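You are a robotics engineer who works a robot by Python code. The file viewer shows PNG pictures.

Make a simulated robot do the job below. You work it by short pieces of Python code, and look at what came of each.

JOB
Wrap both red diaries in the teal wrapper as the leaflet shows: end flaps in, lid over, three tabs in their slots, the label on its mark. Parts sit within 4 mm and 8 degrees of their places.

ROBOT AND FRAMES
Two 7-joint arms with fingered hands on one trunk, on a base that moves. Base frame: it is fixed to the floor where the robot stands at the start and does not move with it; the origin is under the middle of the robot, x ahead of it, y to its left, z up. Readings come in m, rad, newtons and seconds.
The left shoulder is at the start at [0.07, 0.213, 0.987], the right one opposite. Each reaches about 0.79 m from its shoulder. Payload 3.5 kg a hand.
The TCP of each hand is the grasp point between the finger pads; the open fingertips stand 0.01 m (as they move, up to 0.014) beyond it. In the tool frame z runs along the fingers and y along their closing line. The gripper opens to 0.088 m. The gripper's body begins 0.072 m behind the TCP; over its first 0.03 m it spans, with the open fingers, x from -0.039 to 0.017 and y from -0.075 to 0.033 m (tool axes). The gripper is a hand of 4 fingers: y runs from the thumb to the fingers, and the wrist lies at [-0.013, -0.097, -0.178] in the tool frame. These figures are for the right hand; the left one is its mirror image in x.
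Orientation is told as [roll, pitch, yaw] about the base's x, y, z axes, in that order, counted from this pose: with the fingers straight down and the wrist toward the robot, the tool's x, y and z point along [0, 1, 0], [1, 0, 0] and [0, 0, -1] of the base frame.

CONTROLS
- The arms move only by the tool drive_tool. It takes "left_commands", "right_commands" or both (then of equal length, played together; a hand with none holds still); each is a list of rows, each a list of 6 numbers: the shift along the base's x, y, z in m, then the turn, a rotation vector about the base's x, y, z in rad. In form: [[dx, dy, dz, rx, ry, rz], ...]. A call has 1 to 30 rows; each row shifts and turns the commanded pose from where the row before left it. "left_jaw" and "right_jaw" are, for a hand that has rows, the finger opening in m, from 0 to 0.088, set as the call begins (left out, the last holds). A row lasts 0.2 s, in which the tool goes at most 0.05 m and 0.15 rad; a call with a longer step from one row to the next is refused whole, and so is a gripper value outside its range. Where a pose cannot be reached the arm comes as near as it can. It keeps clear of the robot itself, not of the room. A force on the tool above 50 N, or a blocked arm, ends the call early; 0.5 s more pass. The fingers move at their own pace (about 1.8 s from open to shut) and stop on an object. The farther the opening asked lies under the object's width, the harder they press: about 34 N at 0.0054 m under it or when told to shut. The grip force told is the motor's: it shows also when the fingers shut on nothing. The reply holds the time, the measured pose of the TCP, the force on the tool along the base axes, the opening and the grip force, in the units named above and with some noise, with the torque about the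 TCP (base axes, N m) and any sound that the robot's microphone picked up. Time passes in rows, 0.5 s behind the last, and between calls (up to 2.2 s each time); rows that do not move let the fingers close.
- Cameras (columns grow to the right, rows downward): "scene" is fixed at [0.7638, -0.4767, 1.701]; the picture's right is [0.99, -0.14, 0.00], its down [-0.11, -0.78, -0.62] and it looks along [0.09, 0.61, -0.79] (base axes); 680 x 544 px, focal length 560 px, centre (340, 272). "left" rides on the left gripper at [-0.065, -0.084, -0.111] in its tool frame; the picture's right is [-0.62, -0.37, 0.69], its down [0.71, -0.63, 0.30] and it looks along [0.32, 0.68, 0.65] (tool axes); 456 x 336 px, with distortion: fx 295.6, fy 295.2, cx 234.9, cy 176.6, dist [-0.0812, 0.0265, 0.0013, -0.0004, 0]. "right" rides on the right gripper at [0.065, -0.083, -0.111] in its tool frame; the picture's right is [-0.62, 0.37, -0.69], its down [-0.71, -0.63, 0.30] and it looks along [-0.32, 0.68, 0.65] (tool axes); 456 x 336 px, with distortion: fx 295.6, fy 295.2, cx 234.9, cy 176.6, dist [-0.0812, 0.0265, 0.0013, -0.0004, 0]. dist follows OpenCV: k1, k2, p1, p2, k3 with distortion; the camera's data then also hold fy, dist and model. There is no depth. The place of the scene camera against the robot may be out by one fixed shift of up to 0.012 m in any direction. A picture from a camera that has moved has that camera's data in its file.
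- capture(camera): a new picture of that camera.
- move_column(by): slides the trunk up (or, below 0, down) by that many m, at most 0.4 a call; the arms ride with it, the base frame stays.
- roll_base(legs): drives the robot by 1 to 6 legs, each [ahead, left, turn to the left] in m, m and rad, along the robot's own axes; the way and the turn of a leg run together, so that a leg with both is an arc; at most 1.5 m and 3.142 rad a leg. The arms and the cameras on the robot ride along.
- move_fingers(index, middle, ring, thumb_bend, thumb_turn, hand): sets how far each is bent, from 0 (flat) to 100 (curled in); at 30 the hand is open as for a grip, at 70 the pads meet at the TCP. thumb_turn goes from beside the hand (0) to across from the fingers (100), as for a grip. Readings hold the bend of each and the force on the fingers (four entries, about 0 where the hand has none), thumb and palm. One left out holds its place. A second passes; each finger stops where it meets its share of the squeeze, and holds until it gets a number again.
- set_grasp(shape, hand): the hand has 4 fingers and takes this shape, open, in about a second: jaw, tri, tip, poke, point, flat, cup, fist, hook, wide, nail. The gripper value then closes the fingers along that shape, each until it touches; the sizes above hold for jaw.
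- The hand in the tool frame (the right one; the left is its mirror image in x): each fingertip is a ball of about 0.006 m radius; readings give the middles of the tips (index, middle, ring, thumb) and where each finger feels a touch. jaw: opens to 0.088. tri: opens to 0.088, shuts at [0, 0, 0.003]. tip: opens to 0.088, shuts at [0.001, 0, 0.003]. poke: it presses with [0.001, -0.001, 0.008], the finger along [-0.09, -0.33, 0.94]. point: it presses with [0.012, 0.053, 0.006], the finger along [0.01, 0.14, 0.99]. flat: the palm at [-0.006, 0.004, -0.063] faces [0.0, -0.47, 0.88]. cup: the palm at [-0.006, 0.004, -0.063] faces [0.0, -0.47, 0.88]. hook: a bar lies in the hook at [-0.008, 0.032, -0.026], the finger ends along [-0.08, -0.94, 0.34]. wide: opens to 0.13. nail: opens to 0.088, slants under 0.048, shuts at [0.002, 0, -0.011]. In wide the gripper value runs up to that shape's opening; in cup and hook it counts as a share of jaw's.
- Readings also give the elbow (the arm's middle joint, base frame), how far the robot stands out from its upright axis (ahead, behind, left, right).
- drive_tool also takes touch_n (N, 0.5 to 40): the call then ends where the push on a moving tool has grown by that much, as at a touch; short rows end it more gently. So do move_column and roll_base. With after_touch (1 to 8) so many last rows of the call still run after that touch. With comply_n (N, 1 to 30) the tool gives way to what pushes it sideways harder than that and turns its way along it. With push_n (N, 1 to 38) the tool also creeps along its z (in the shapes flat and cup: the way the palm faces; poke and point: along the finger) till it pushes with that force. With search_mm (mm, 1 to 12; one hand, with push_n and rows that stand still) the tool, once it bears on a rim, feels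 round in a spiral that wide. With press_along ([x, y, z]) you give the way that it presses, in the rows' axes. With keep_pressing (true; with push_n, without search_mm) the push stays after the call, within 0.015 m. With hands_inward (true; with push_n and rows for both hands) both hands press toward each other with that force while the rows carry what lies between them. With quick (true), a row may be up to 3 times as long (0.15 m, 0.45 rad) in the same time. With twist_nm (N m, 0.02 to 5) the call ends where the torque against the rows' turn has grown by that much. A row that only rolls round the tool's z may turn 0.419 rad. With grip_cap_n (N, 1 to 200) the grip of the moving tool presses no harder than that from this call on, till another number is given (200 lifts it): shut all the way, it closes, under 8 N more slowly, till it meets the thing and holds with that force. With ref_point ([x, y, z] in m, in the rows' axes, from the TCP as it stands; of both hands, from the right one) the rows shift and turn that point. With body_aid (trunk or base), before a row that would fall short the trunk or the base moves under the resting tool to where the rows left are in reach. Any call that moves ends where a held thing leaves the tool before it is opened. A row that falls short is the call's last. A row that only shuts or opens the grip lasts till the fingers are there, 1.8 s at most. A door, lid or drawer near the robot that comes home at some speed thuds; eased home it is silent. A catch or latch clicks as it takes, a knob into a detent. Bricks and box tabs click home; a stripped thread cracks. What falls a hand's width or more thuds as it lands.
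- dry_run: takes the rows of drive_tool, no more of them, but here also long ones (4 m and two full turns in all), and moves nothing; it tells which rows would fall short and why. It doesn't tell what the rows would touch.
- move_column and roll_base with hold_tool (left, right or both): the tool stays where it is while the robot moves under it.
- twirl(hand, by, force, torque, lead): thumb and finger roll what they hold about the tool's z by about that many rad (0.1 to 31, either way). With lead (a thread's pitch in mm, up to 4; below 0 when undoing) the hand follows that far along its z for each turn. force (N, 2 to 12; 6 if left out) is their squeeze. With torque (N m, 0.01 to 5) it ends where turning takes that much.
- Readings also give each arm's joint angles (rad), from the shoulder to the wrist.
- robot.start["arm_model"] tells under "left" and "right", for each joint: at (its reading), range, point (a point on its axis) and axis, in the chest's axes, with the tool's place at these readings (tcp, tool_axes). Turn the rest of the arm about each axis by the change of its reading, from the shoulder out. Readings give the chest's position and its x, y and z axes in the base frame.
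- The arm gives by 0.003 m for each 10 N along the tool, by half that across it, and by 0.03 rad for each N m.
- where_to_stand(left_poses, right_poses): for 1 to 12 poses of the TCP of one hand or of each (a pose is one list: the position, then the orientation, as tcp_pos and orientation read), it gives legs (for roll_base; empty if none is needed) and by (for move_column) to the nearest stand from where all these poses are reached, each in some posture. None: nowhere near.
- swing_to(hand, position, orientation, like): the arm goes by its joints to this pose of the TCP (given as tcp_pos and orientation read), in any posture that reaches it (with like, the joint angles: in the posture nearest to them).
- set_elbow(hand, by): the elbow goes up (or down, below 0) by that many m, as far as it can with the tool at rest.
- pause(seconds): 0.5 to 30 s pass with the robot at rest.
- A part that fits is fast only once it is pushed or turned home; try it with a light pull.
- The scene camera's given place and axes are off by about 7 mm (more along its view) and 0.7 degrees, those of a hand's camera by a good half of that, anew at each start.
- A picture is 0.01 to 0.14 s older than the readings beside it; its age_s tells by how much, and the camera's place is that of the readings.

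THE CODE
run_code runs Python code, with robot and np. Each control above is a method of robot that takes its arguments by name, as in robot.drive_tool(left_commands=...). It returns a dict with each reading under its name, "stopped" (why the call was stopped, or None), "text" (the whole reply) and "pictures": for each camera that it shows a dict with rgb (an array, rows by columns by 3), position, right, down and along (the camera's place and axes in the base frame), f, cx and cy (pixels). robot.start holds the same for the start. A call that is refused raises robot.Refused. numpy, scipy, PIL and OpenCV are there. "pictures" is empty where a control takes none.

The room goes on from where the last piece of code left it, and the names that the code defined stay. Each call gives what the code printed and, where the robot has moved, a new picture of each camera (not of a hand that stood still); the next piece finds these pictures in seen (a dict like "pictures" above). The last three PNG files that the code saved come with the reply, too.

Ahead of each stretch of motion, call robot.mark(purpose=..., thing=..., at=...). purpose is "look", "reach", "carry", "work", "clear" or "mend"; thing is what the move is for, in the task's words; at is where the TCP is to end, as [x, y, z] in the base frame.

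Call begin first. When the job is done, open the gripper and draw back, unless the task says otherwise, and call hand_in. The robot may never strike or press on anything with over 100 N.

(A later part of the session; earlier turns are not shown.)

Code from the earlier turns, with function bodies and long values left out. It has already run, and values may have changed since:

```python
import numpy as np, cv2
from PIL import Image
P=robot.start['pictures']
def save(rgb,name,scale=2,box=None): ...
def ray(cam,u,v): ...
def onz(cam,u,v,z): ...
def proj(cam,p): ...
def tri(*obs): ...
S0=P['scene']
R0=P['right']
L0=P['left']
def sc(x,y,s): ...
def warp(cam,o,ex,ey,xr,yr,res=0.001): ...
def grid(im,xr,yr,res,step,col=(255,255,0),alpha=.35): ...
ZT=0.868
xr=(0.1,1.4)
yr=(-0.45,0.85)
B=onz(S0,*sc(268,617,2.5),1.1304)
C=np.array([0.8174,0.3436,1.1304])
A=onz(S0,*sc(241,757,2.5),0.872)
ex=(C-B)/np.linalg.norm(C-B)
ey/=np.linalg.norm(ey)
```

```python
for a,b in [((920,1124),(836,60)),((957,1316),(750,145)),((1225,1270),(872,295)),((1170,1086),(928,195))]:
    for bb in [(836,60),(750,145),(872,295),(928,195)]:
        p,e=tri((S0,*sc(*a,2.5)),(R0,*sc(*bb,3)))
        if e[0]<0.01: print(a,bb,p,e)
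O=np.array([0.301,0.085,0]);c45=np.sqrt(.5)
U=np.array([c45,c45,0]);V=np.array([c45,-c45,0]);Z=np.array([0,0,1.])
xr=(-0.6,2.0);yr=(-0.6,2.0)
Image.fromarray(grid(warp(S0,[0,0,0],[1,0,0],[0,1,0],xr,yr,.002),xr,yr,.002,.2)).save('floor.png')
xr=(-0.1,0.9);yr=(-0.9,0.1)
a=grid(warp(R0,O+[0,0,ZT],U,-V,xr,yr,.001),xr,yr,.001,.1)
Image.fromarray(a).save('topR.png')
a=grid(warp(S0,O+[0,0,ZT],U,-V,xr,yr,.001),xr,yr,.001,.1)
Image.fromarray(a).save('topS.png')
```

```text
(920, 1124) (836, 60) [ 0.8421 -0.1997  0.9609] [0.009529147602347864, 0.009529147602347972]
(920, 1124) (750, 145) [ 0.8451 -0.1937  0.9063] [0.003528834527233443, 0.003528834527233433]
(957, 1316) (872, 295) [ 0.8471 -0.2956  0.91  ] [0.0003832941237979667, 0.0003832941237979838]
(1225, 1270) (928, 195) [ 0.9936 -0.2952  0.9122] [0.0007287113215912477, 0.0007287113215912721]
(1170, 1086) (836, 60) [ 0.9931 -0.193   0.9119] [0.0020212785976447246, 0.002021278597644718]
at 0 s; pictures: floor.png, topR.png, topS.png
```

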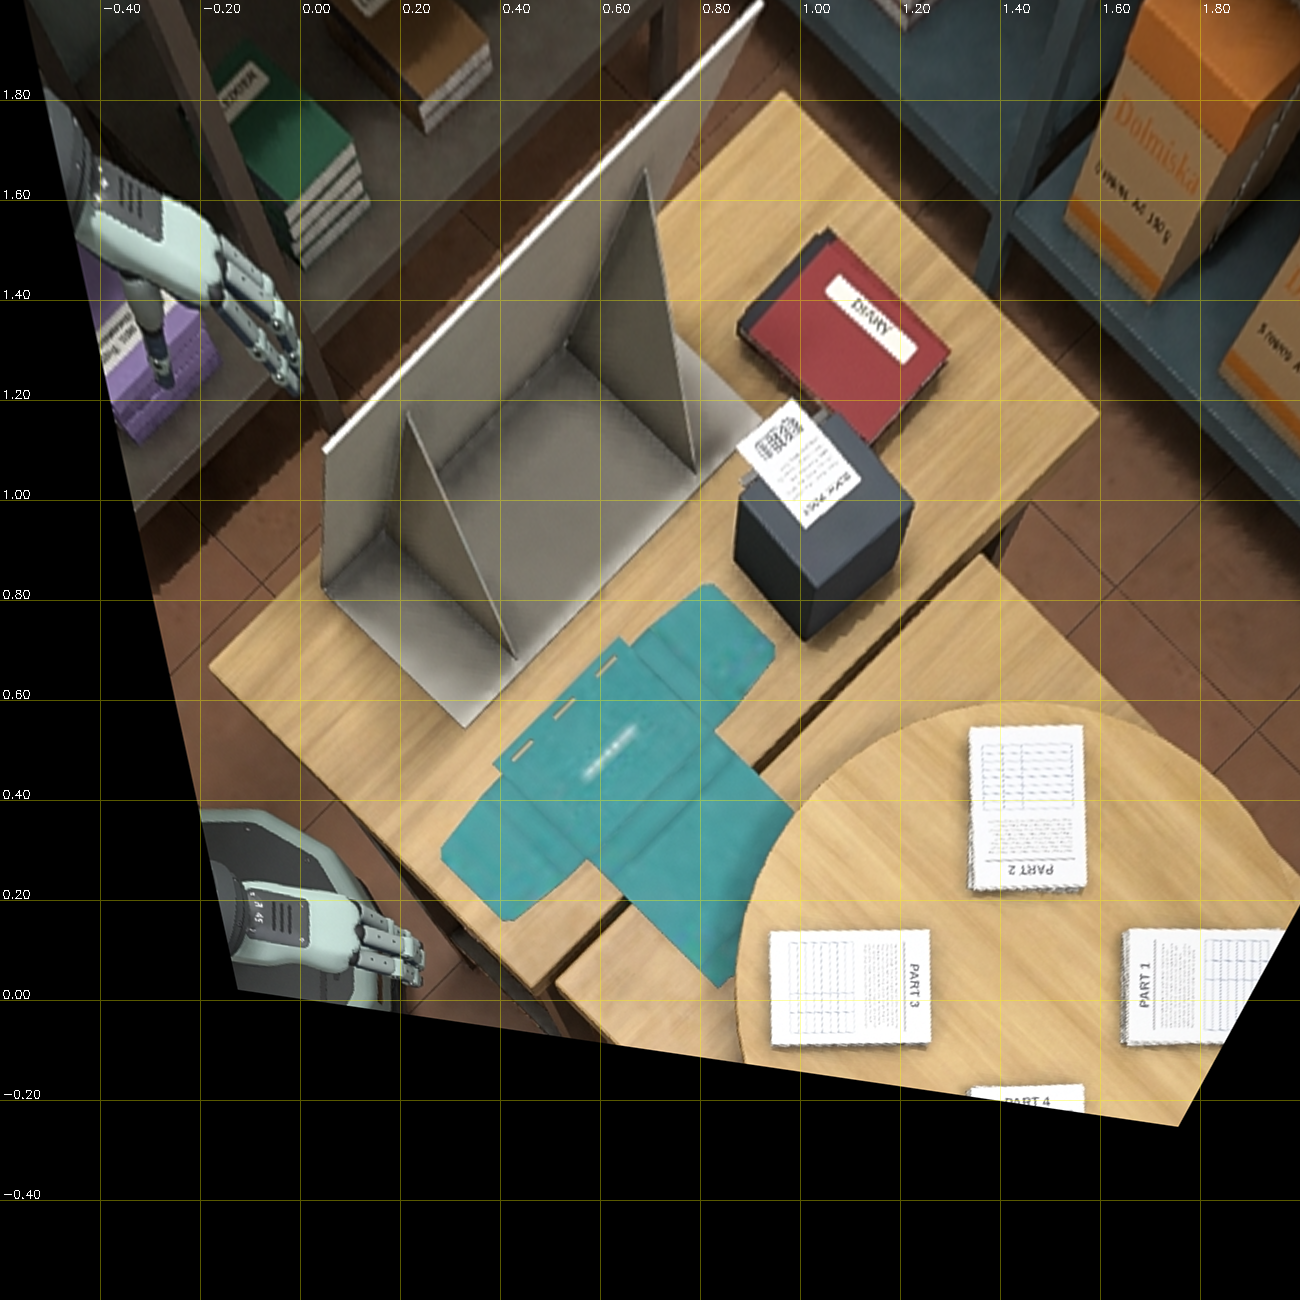

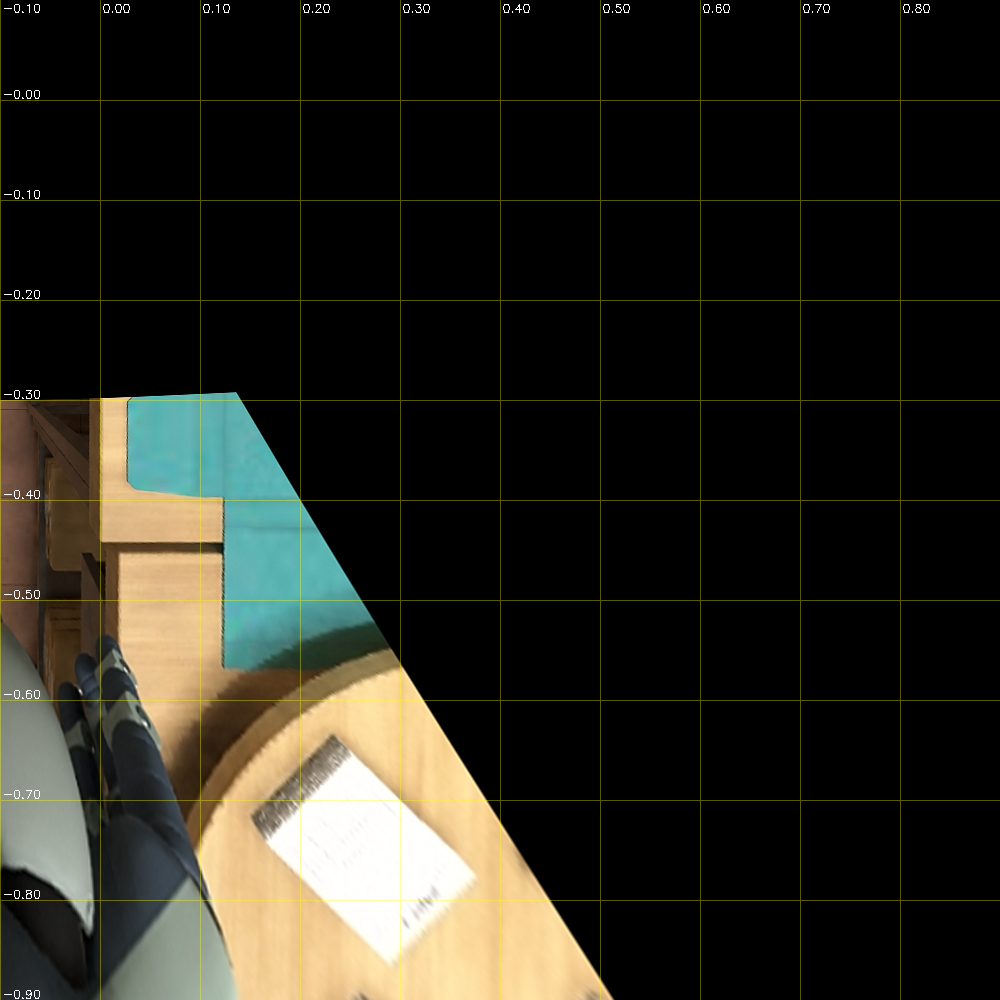

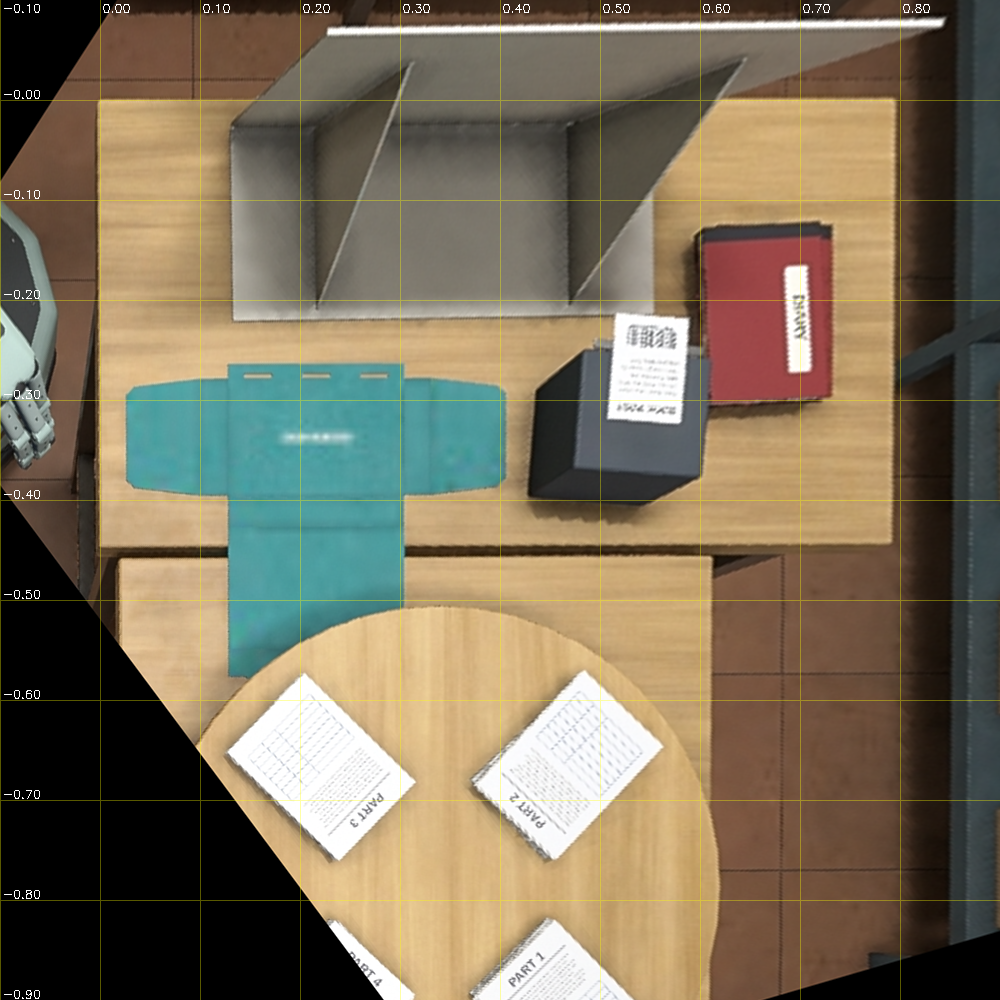

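```python
from scipy.spatial.transform import Rotation as Rot
from scipy.optimize import least_squares
AM=robot.start['arm_model']
R00=np.array([[0,1,0],[1,0,0],[0,0,-1.]]).T
def o2R(o): return Rot.from_euler('xyz',o).as_matrix()@R00
def R2o(R): return Rot.from_matrix(R@R00.T).as_euler('xyz')
def T(u,v,z): return O+u*U+v*V+np.array([0,0,z])
def uvz(p): p=np.array(p)-O; return np.stack([p@U,p@V,p[...,2]],-1)
def fk(h,q):
    m=AM[h];R=np.eye(3);t=np.zeros(3);pts=[]
    for i in range(7):
        p=np.array(m['point'][i]);a=np.array(m['axis'][i]);a=a/np.linalg.norm(a)
        pts.append(R@p+t)
        Ri=Rot.from_rotvec(a*(q[i]-m['at'][i])).as_matrix()
        t=t+R@(p-Ri@p);R=R@Ri
    return R@np.array(m['tcp'])+t,R@np.array(m['tool_axes']).T,np.array(pts)
def Rz(a): return Rot.from_rotvec([0,0,a]).as_matrix()
def ik(h,p,R,base,q0=None,w=0.01):
    # base=(x,y,heading,chestz)
    Rb=Rz(base[2]);tb=np.array([base[0],base[1],base[3]])
    pl=Rb.T@(p-tb);Rl=Rb.T@R
    rg=np.array(AM[h]['range']);q0=np.clip(np.array(AM[h]['at'] if q0 is None else q0),rg[:,0]+.021,rg[:,1]-.021)
    def f(q):
        a,b,_=fk(h,q);return np.r_[(a-pl)*10,Rot.from_matrix(b@Rl.T).as_rotvec(),w*(q-q0)]
    r=least_squares(f,q0,bounds=(rg[:,0]+.02,rg[:,1]-.02))
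    a,b,pts=fk(h,r.x)
    return r.x,np.linalg.norm(a-pl),np.linalg.norm(Rot.from_matrix(b@Rl.T).as_rotvec()),pts@Rb.T+tb
print('bench edge',uvz(onz(S0,*sc(0,165,2.5),0.9)),uvz(onz(S0,*sc(330,0,2.5),0.9)))
print('shelf edge',uvz(onz(S0,*sc(0,715,2.5),0.18)),uvz(onz(S0,*sc(650,250,2.5),0.18)), 'leg',uvz(onz(S0,*sc(665,308,2.5),0.)))
print('blue leg',uvz(onz(S0,*sc(1030,410,2.5),0.)))
print('own leg',uvz(onz(R0,*sc(15,745,3),0.)),uvz(onz(S0,*sc(428,1255,2.5),0.)))
for z in (.2,.3,.4): print('base',z,onz(S0,*sc(100,1053,2.5),z),onz(S0,*sc(290,1230,2.5),z),onz(S0,*sc(300,1330,2.5),z))
for uv,yaw in [((0.2,0.335),0),((0.2,0.335),.4),((0.18,0.33),.3),((0.2,0.335),.785)]:
    p=T(*uv,0.875);R=o2R([0,0,yaw])
    q,e,er,pts=ik('right',p,R,(0,0,0,0.986));print(p,q,e,er);
    cur=np.array(robot.start['right_tcp_pos'])
    print(robot.dry_run(right_commands=[list(p-cur)+[0,0,yaw]])['text'])
```

```text
bench edge [ 0.4476 -0.742   0.9   ] [ 0.8769 -0.7408  0.9   ]
shelf edge [ 0.1471 -0.8721  0.18  ] [ 1.4585 -0.8689  0.18  ] leg [ 1.5158 -0.9082  0.    ]
blue leg [ 1.6885 -0.1806  0.    ]
own leg [0.0334 0.4078 0.    ] [0.0176 0.0436 0.    ]
base 0.2 [0.0195 0.2782 0.2   ] [0.2505 0.0488 0.2   ] [ 0.27  -0.052  0.2  ]
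base 0.3 [0.0691 0.2279 0.3   ] [0.2847 0.0138 0.3   ] [ 0.3029 -0.0803  0.3   ]
base 0.4 [0.1186 0.1776 0.4   ] [ 0.3189 -0.0212  0.4   ] [ 0.3358 -0.1086  0.4   ]
[ 0.6793 -0.0105  0.875 ] [ 2.1247 -0.2617  0.4509  0.8408  0.5643 -0.5542 -0.1035] 1.7571209241080474e-05 0.00035721700234111944
every row is in reach
right fingertips at the last pose, as now bent (base frame): [[0.727, -0.005, 0.874], [0.728, -0.019, 0.873], [0.728, -0.033, 0.876], [0.628, -0.01, 0.875]]
[ 0.6793 -0.0105  0.875 ] [ 2.1157 -0.1153  0.5199  0.8935  0.3443 -0.5609 -0.4411] 1.5431872538150207e-05 0.00029275210639832815
every row is in reach
right fingertips at the last pose, as now bent (base frame): [[0.721, 0.013, 0.874], [0.728, 0.001, 0.873], [0.733, -0.012, 0.876], [0.632, -0.03, 0.875]]
[ 0.6616 -0.0211  0.875 ] [ 2.1965 -0.0768  0.5574  1.0723  0.4233 -0.4505 -0.3636] 1.0211360424153057e-05 0.000180350641815708
every row is in reach
right fingertips at the last pose, as now bent (base frame): [[0.706, -0.002, 0.874], [0.711, -0.015, 0.873], [0.715, -0.028, 0.876], [0.613, -0.036, 0.875]]
[ 0.6793 -0.0105  0.875 ] [ 2.0206 -0.0547  0.5364  0.7383  0.1379 -0.7695 -0.7421] 2.3162419733780325e-05 0.0004766042363393651
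every row is in reach
right fingertips at the last pose, as now bent (base frame): [[0.709, 0.028, 0.874], [0.72, 0.019, 0.873], [0.73, 0.009, 0.876], [0.643, -0.046, 0.875]]
at 0 s; pictures: scene
```

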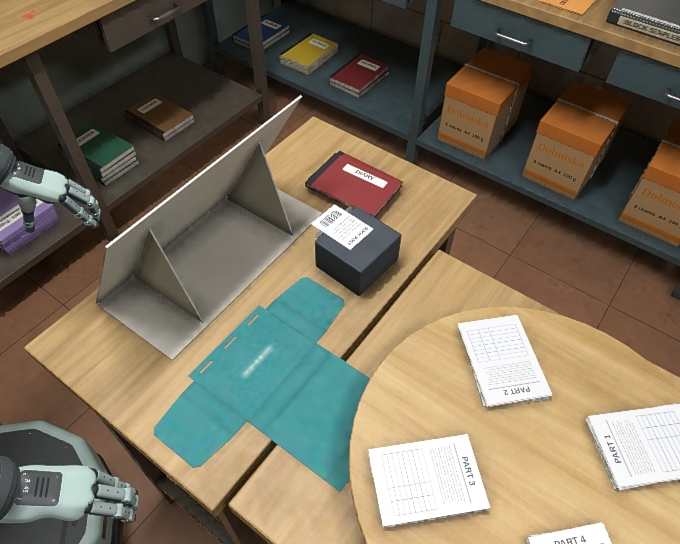

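```python
def cap(name,n=1):
    ims=[]
    for i in range(n):
        c=robot.capture(camera=name)['pictures'][name];ims.append(np.asarray(c['rgb']).astype(float))
    c=dict(c);c['rgb']=np.clip(np.mean(ims,0)+.5,0,255).astype(np.uint8);return c
S1=cap('scene',8);R1=cap('right',6)
rimS=[(1300,768),(1100,800),(1000,862),(925,945),(885,1050),(876,1130),(885,1250),(912,1355),(1500,820)]
rimR=[(640,0),(690,100),(750,185),(800,250),(870,335),(930,395)]
for z in (0.89,0.9,0.91):
    ps=uvz(np.array([onz(S1,*sc(*a,2.5),z) for a in rimS]))
    r=least_squares(lambda c:np.hypot(ps[:,0]-c[0],ps[:,1]-c[1])-c[2],[.3,.8,.27]);print(z,r.x,r.fun)
xr=(0,0.6);yr=(-0.7,-0.2)
a=grid(warp(S1,O+[0,0,ZT],U,-V,xr,yr,.0005),xr,yr,.0005,.05,alpha=.2)
Image.fromarray(a).save('topS.png')
save(S1['rgb'],'s2.png',8,(290,135,440,305))
save(R1['rgb'],'r1.png',6,(100,0,320,170))
```

```text
0.89 [0.3278 0.7907 0.2775] [-0.0005 -0.0012 -0.0007  0.0026  0.0009 -0.0009 -0.0014  0.0005  0.0007]
0.9 [0.3229 0.7898 0.2741] [-0.0005 -0.0012 -0.0007  0.0026  0.0009 -0.0009 -0.0014  0.0005  0.0007]
0.91 [0.318  0.789  0.2707] [-0.0005 -0.0012 -0.0007  0.0025  0.0009 -0.0009 -0.0013  0.0005  0.0007]
at 0 s; pictures: topS.png, s2.png, r1.png
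```

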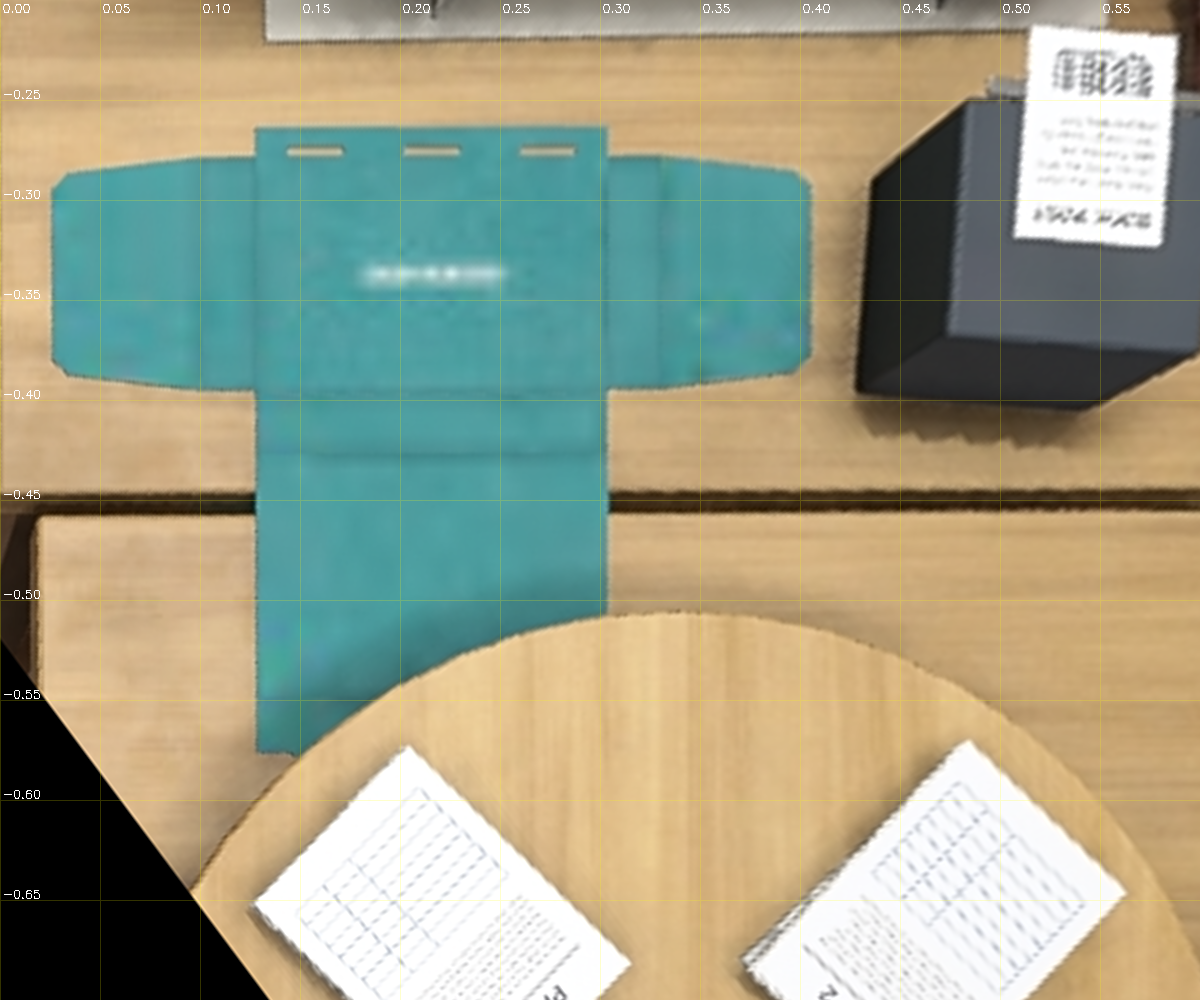

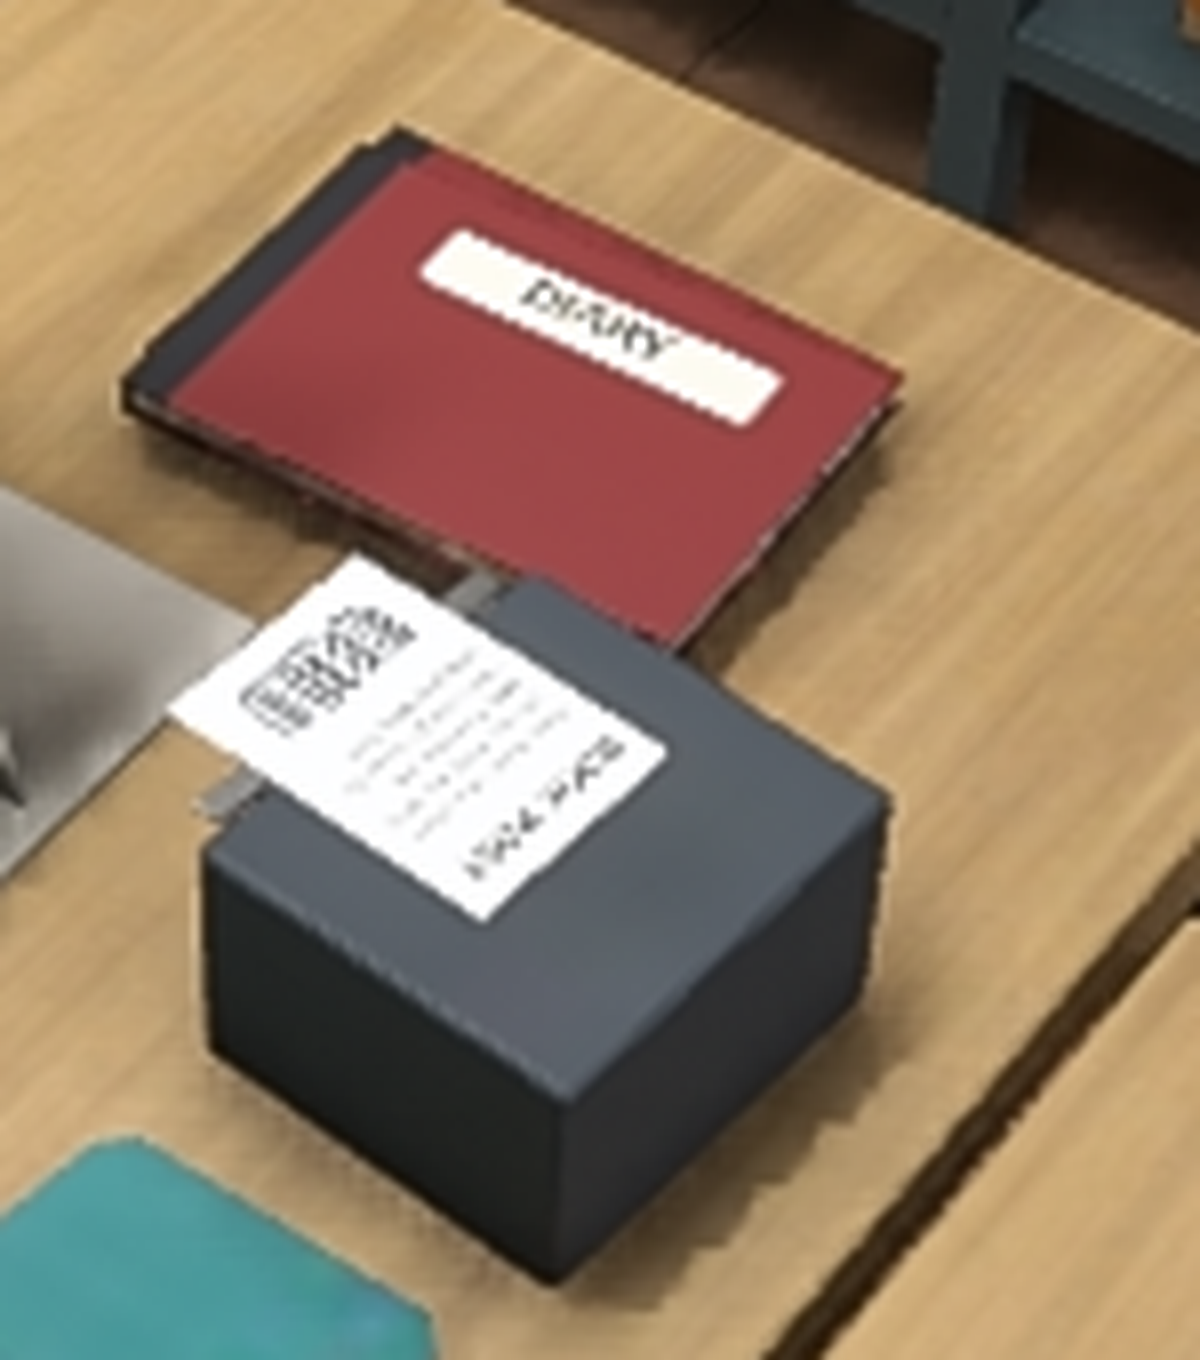

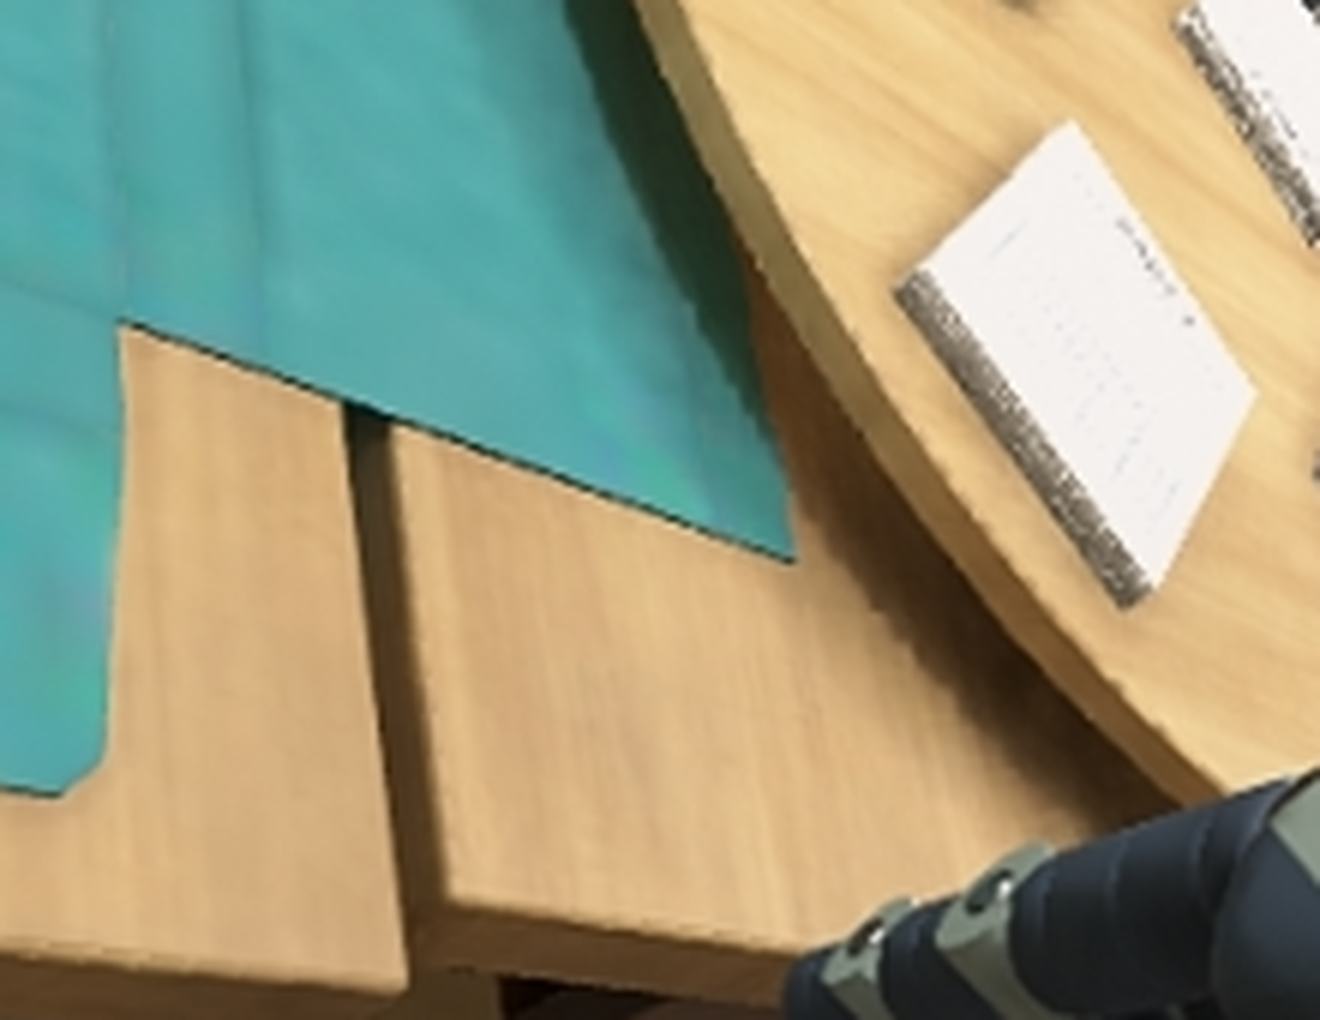

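```python
from scipy.spatial.transform import Slerp
from scipy.interpolate import PchipInterpolator
ST=dict(robot.start)
def upd(r):
    global ST
    ST.update({k:v for k,v in r.items() if k not in('pictures',)}); return r
def pose(h): return np.array(ST[h+'_tcp_pos'],float),o2R(ST[h+'_orientation'])
def brief(r,hs=('left','right')):
    print('t',r.get('t'),'stopped:',r.get('stopped'))
    for h in hs:
        if h+'_tcp_pos' in r:
            print(' ',h,'uvz',uvz(np.array(r[h+'_tcp_pos'])),'ori',r[h+'_orientation'],'F',r[h+'_contact_force'],'T',r[h+'_wrist_torque'],'w',r[h+'_width'],'gf',r[h+'_gripper_force'],'ff',r[h+'_finger forces'],'q',r[h+'_joint angles'])
    known=('t:','left_','right_','trunk','robot x','stands','chest')
    for l in r['text'].split('\n'):
        if not l.startswith(known): print('  >',l)
def path(h,wps,step=0.035,rstep=0.11,n=None,start=None,ease=True):
    p0,R0_=start if start is not None else pose(h)
    Ps=[p0];Rs=[R0_]
    for p,R in wps:
        Ps.append(np.array(Ps[-1] if p is None else p,float));Rs.append(Rs[-1] if R is None else R)
    Ps=np.array(Ps);rr=Rot.from_matrix(np.array(Rs))
    seg=[max(np.linalg.norm(Ps[i+1]-Ps[i])/step,(rr[i+1]*rr[i].inv()).magnitude()/rstep,1e-3) for i in range(len(Ps)-1)]
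    s=np.r_[0,np.cumsum(seg)]
    N=n or max(1,int(np.ceil(s[-1]*(1.15 if ease else 1))))
    x=np.linspace(0,1,N+1)
    if ease and N>3: x=x-0.3*np.sin(2*np.pi*x)/(2*np.pi)
    ss=np.clip(x*s[-1],0,s[-1])
    if len(Ps)>2:
        Q=uvz(Ps);q=PchipInterpolator(s,Q)(ss);pp=O+q[:,:1]*U+q[:,1:2]*V+q[:,2:]*Z
    else: pp=Ps[0]+np.outer(ss/s[-1],Ps[1]-Ps[0])
    ro=Slerp(s,rr)(ss)
    return pp,ro
def rows_of(pp,ro): return [list(map(float,np.r_[pp[i+1]-pp[i],(ro[i+1]*ro[i].inv()).as_rotvec()])) for i in range(len(pp)-1)]
def mk(h,wps,**k):
    rows=rows_of(*path(h,wps,**k))
    while max(np.linalg.norm(r[:3]) for r in rows)>0.049 or max(np.linalg.norm(r[3:]) for r in rows)>0.148:
        k['n']=len(rows)+1;rows=rows_of(*path(h,wps,**k))
    return rows
def drive(L=None,Rr=None,show=True,**kw):
    n=max(len(L or []),len(Rr or []));r=None
    if L is not None: L=L+[[0.]*6]*(n-len(L))
    if Rr is not None: Rr=Rr+[[0.]*6]*(n-len(Rr))
    for i in range(0,n,30):
        a=dict(kw)
        if L is not None:a['left_commands']=L[i:i+30]
        if Rr is not None:a['right_commands']=Rr[i:i+30]
        r=upd(robot.drive_tool(**a))
        if r['stopped']:break
    if show: brief(r,[h for h,x in(('left',L),('right',Rr)) if x is not None])
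    return r
def go(h,wps,step=0.035,rstep=0.11,n=None,jaw=None,ease=True,**kw):
    rows=mk(h,wps,step=step,rstep=rstep,n=n,ease=ease)
    if jaw is not None: kw[h+'_jaw']=jaw
    return drive(rows if h=='left' else None,rows if h=='right' else None,**kw)
def dry(h,wps,**k):
    rows=mk(h,wps,**k)
    if len(rows)>30: k['n']=30;rows=rows_of(*path(h,wps,**k))
    print(robot.dry_run(**{h+'_commands':rows})['text'])
def mark(p,t,at): robot.mark(purpose=p,thing=t,at=[float(x) for x in at])
Rd=o2R([0,0.02,0.65]);pd=T(0.215,0.337,0.905)
dry('right',[(pd,Rd),(T(0.215,0.337,0.877),Rd),(T(0.06,0.317,0.877),Rd)])
mark('reach','teal wrapper',T(0.215,0.337,0.877))
r=go('right',[(T(0.12,0.35,0.96),o2R([0,0.02,0.5])),(pd,Rd)],jaw=0.07)
print(r['right_fingertips'],r['chest position'])
```

```text
every row is in reach
right fingertips at the last pose, as now bent (base frame): [[0.602, -0.063, 0.876], [0.612, -0.074, 0.875], [0.62, -0.085, 0.878], [0.527, -0.127, 0.878]]
t 2.8 stopped: None
  right uvz [0.2175 0.3371 0.9069] ori [0.001, 0.016, 0.65] F [0.8, 1.2, -0.1] T [-0.04, 0.02, 0.0] w 0.0712 gf 0.1 ff [0.1, 0.0, 0.0, 0.0, 0.0, 0.1] q [2.019, -0.152, 0.504, 0.559, 0.236, -0.867, -0.635]
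  > right joints allow a turn about the tool's z of: [0.524, -0.175]
[[0.0043, 0.0409, 0.0032], [-0.0082, 0.0411, 0.0028], [-0.0227, 0.0424, -0.0005], [-0.0002, -0.0417, 0.004]] [0.0026, -0.0002, 0.9872]
at 3 s; pictures: scene, right
```

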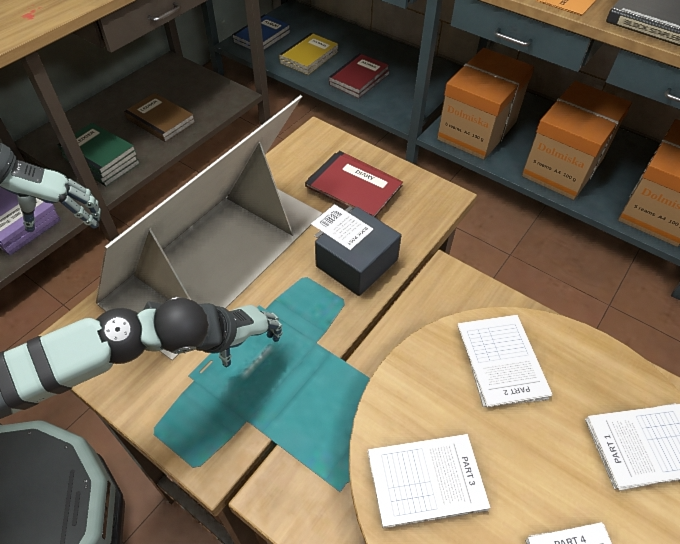

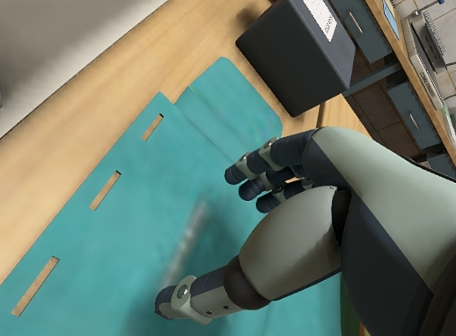

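```python
R2=cap('right',4);S2=cap('scene',4)
save(R2['rgb'],'r2.png',3);save(S2['rgb'],'s2.png',4,(0,250,340,460))
mark('reach','teal wrapper',T(0.215,0.337,0.875))
p,R=pose('right')
r=go('right',[(T(0.2175,0.337,0.862),o2R([0,0.0,0.65]))],step=0.005,ease=False,touch_n=2.5)
print(r['right_fingertips'])
```

```text
t 5.0 stopped: stopped in row 9 (right hand): the force on the tool changed by as much as was asked; the commanded pose now lies on the row's line, as far along as the tool got
  right uvz [0.2172 0.3367 0.8721] ori [0.0, 0.004, 0.649] F [0.2, 0.0, 0.5] T [0.02, -0.05, -0.03] w 0.0712 gf 0.0 ff [0.0, 0.5, 0.0, 0.0, 0.0, 0.1] q [2.012, -0.113, 0.525, 0.695, 0.22, -0.73, -0.644]
  > right joints allow a turn about the tool's z of: [0.698, -0.175]
  > stopped in row 9 (right hand): the force on the tool changed by as much as was asked; the commanded pose now lies on the row's line, as far along as the tool got
[[0.0043, 0.0409, 0.0032], [-0.0082, 0.0411, 0.0028], [-0.0227, 0.0424, -0.0005], [-0.0002, -0.0417, 0.004]]
at 5 s; pictures: scene, right, r2.png, s2.png
```

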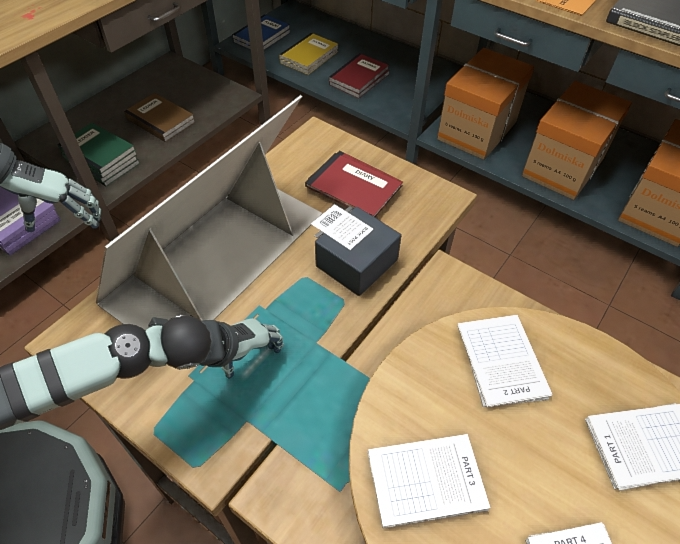

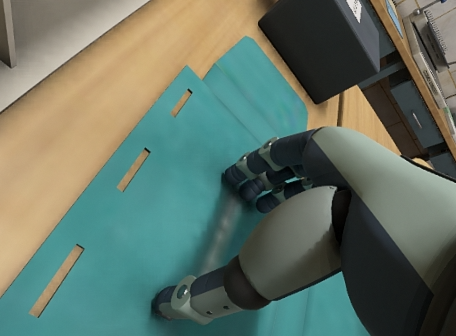

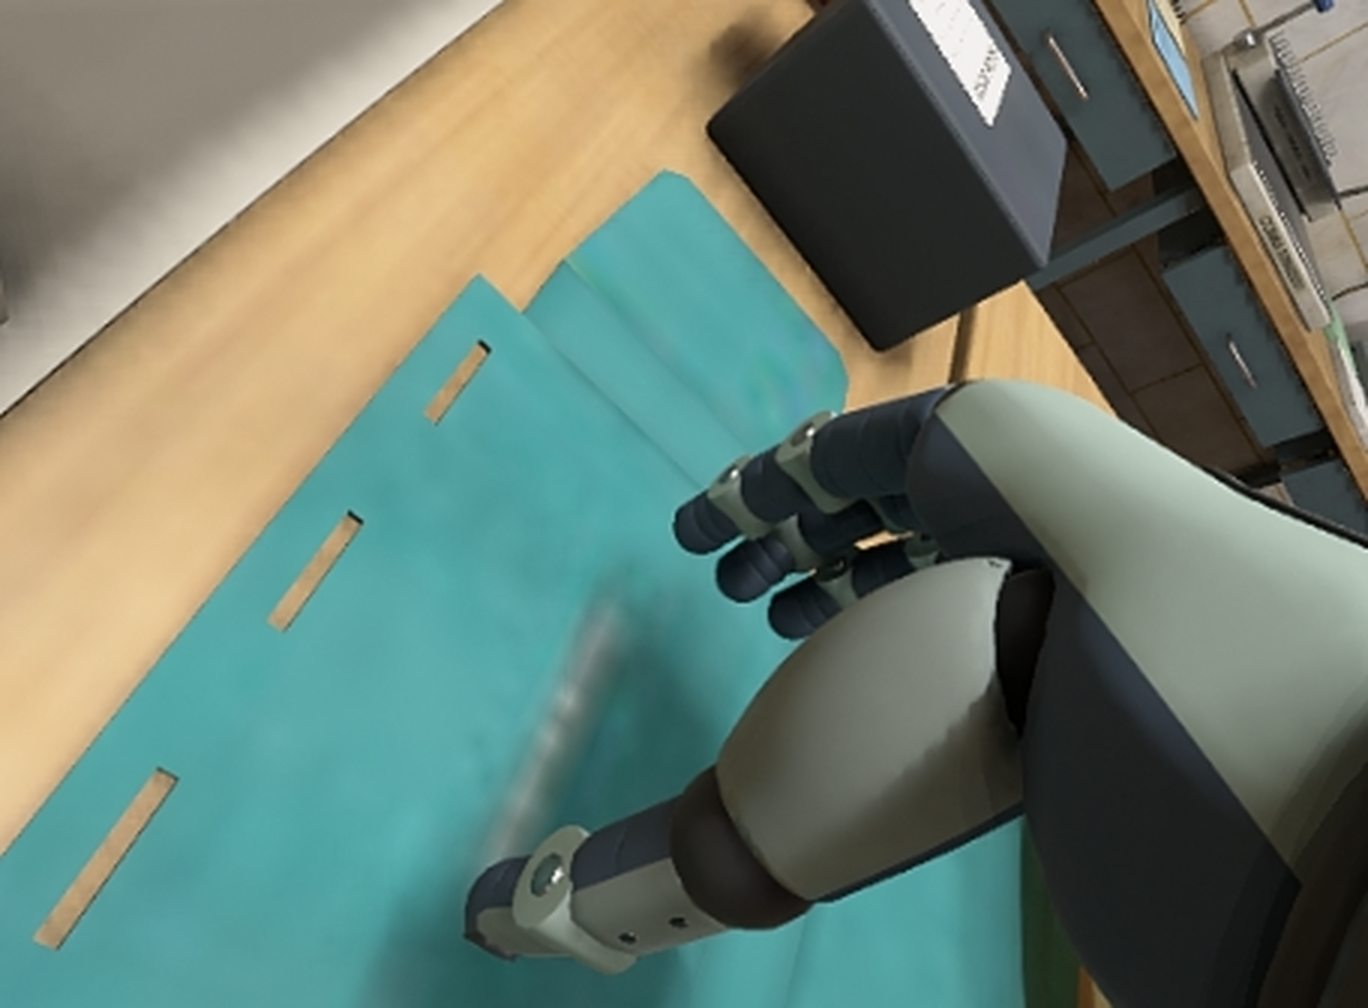

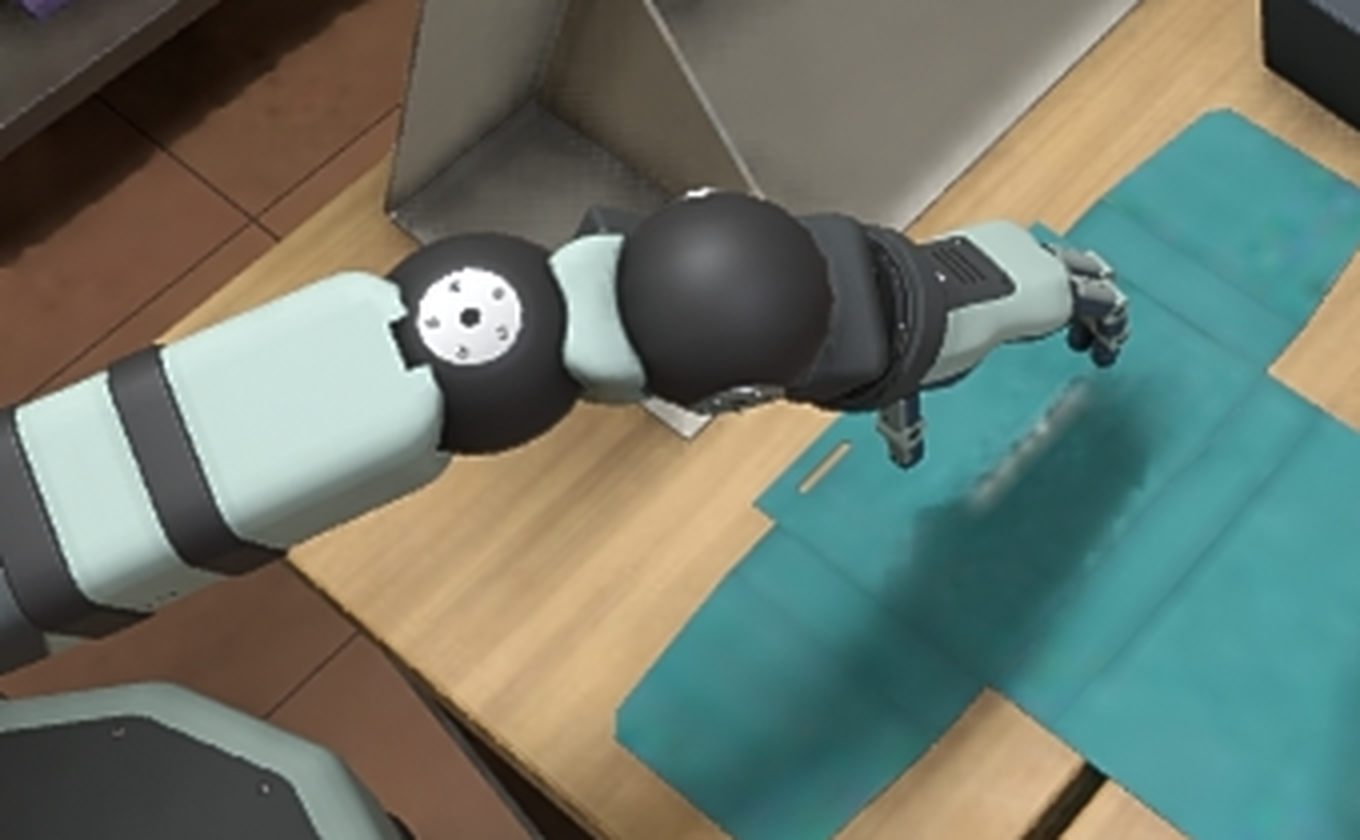

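```python
R3=cap('right',3)
mark('work','teal wrapper',T(0.062,0.319,0.871))
d=(-0.155*U-0.018*V)
rows=[[0.]*6]*3+[list(d/22*k)+[0,0,0] for k in (0.5,1,1,1,1)]
r=drive(None,rows,push_n=4)
R4=cap('right',2);save(R4['rgb'],'r2.png',2)
```

```text
t 7.2 stopped: None
  right uvz [0.1864 0.3329 0.873 ] ori [0.0, 0.004, 0.649] F [1.3, 0.6, 4.4] T [-0.03, 0.08, -0.05] w 0.0586 gf 3.5 ff [1.7, 0.0, 0.1, 0.0, 4.0, 0.1] q [2.14, -0.003, 0.552, 0.993, 0.218, -0.592, -0.649]
  > right joints allow a turn about the tool's z of: [0.873, -0.524]
at 7 s; pictures: scene, right, r2.png
```

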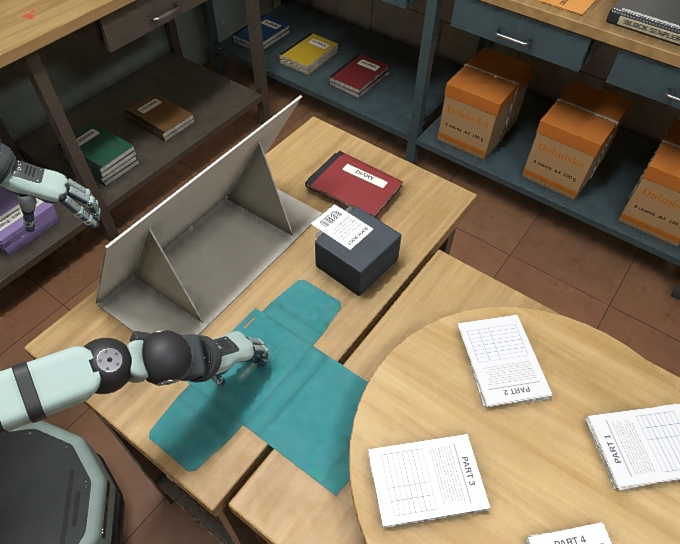

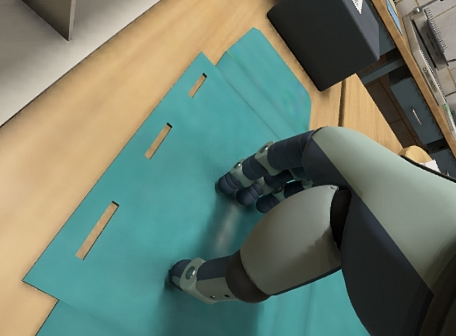

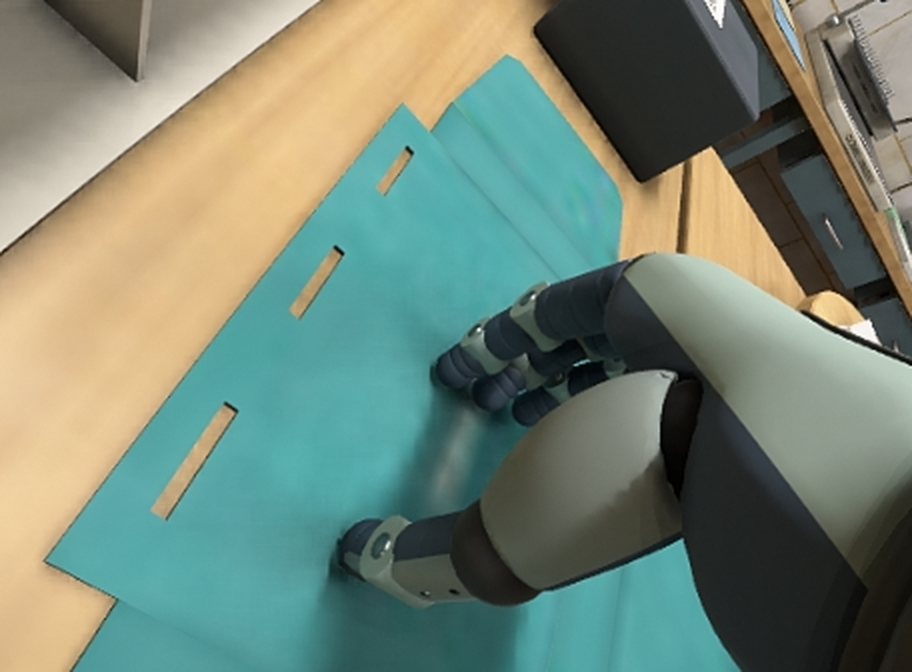

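```python
print(ST['right_fingertips'],ST['right_bend'])
S3=cap('scene',3)
def topv(cam,name,z,xr=(-0.15,0.5),yr=(-0.65,-0.15),res=.0005,step=.05):
    a=grid(warp(cam,O+[0,0,z],U,-V,xr,yr,res),xr,yr,res,step,alpha=.2)
    if name: Image.fromarray(a).save(name)
    return a
topv(S3,'topS.png',ZT)
a=topv(R3,None,0.8625,(0.1,0.45),(-0.42,-0.22));b=topv(R4,None,0.8625,(0.1,0.45),(-0.42,-0.22));c=topv(R2,None,0.8625,(0.1,0.45),(-0.42,-0.22))
Image.fromarray(np.vstack([c,a,b])).save('topR.png')
```

```text
[[0.0042, 0.0325, 0.0039], [-0.0092, 0.0364, 0.0035], [-0.0227, 0.0424, -0.0005], [0.0012, -0.0259, 0.004]] [44.0, 42.0, 38.0, 44.0, 100.0]
at 7 s; pictures: topS.png, topR.png
```

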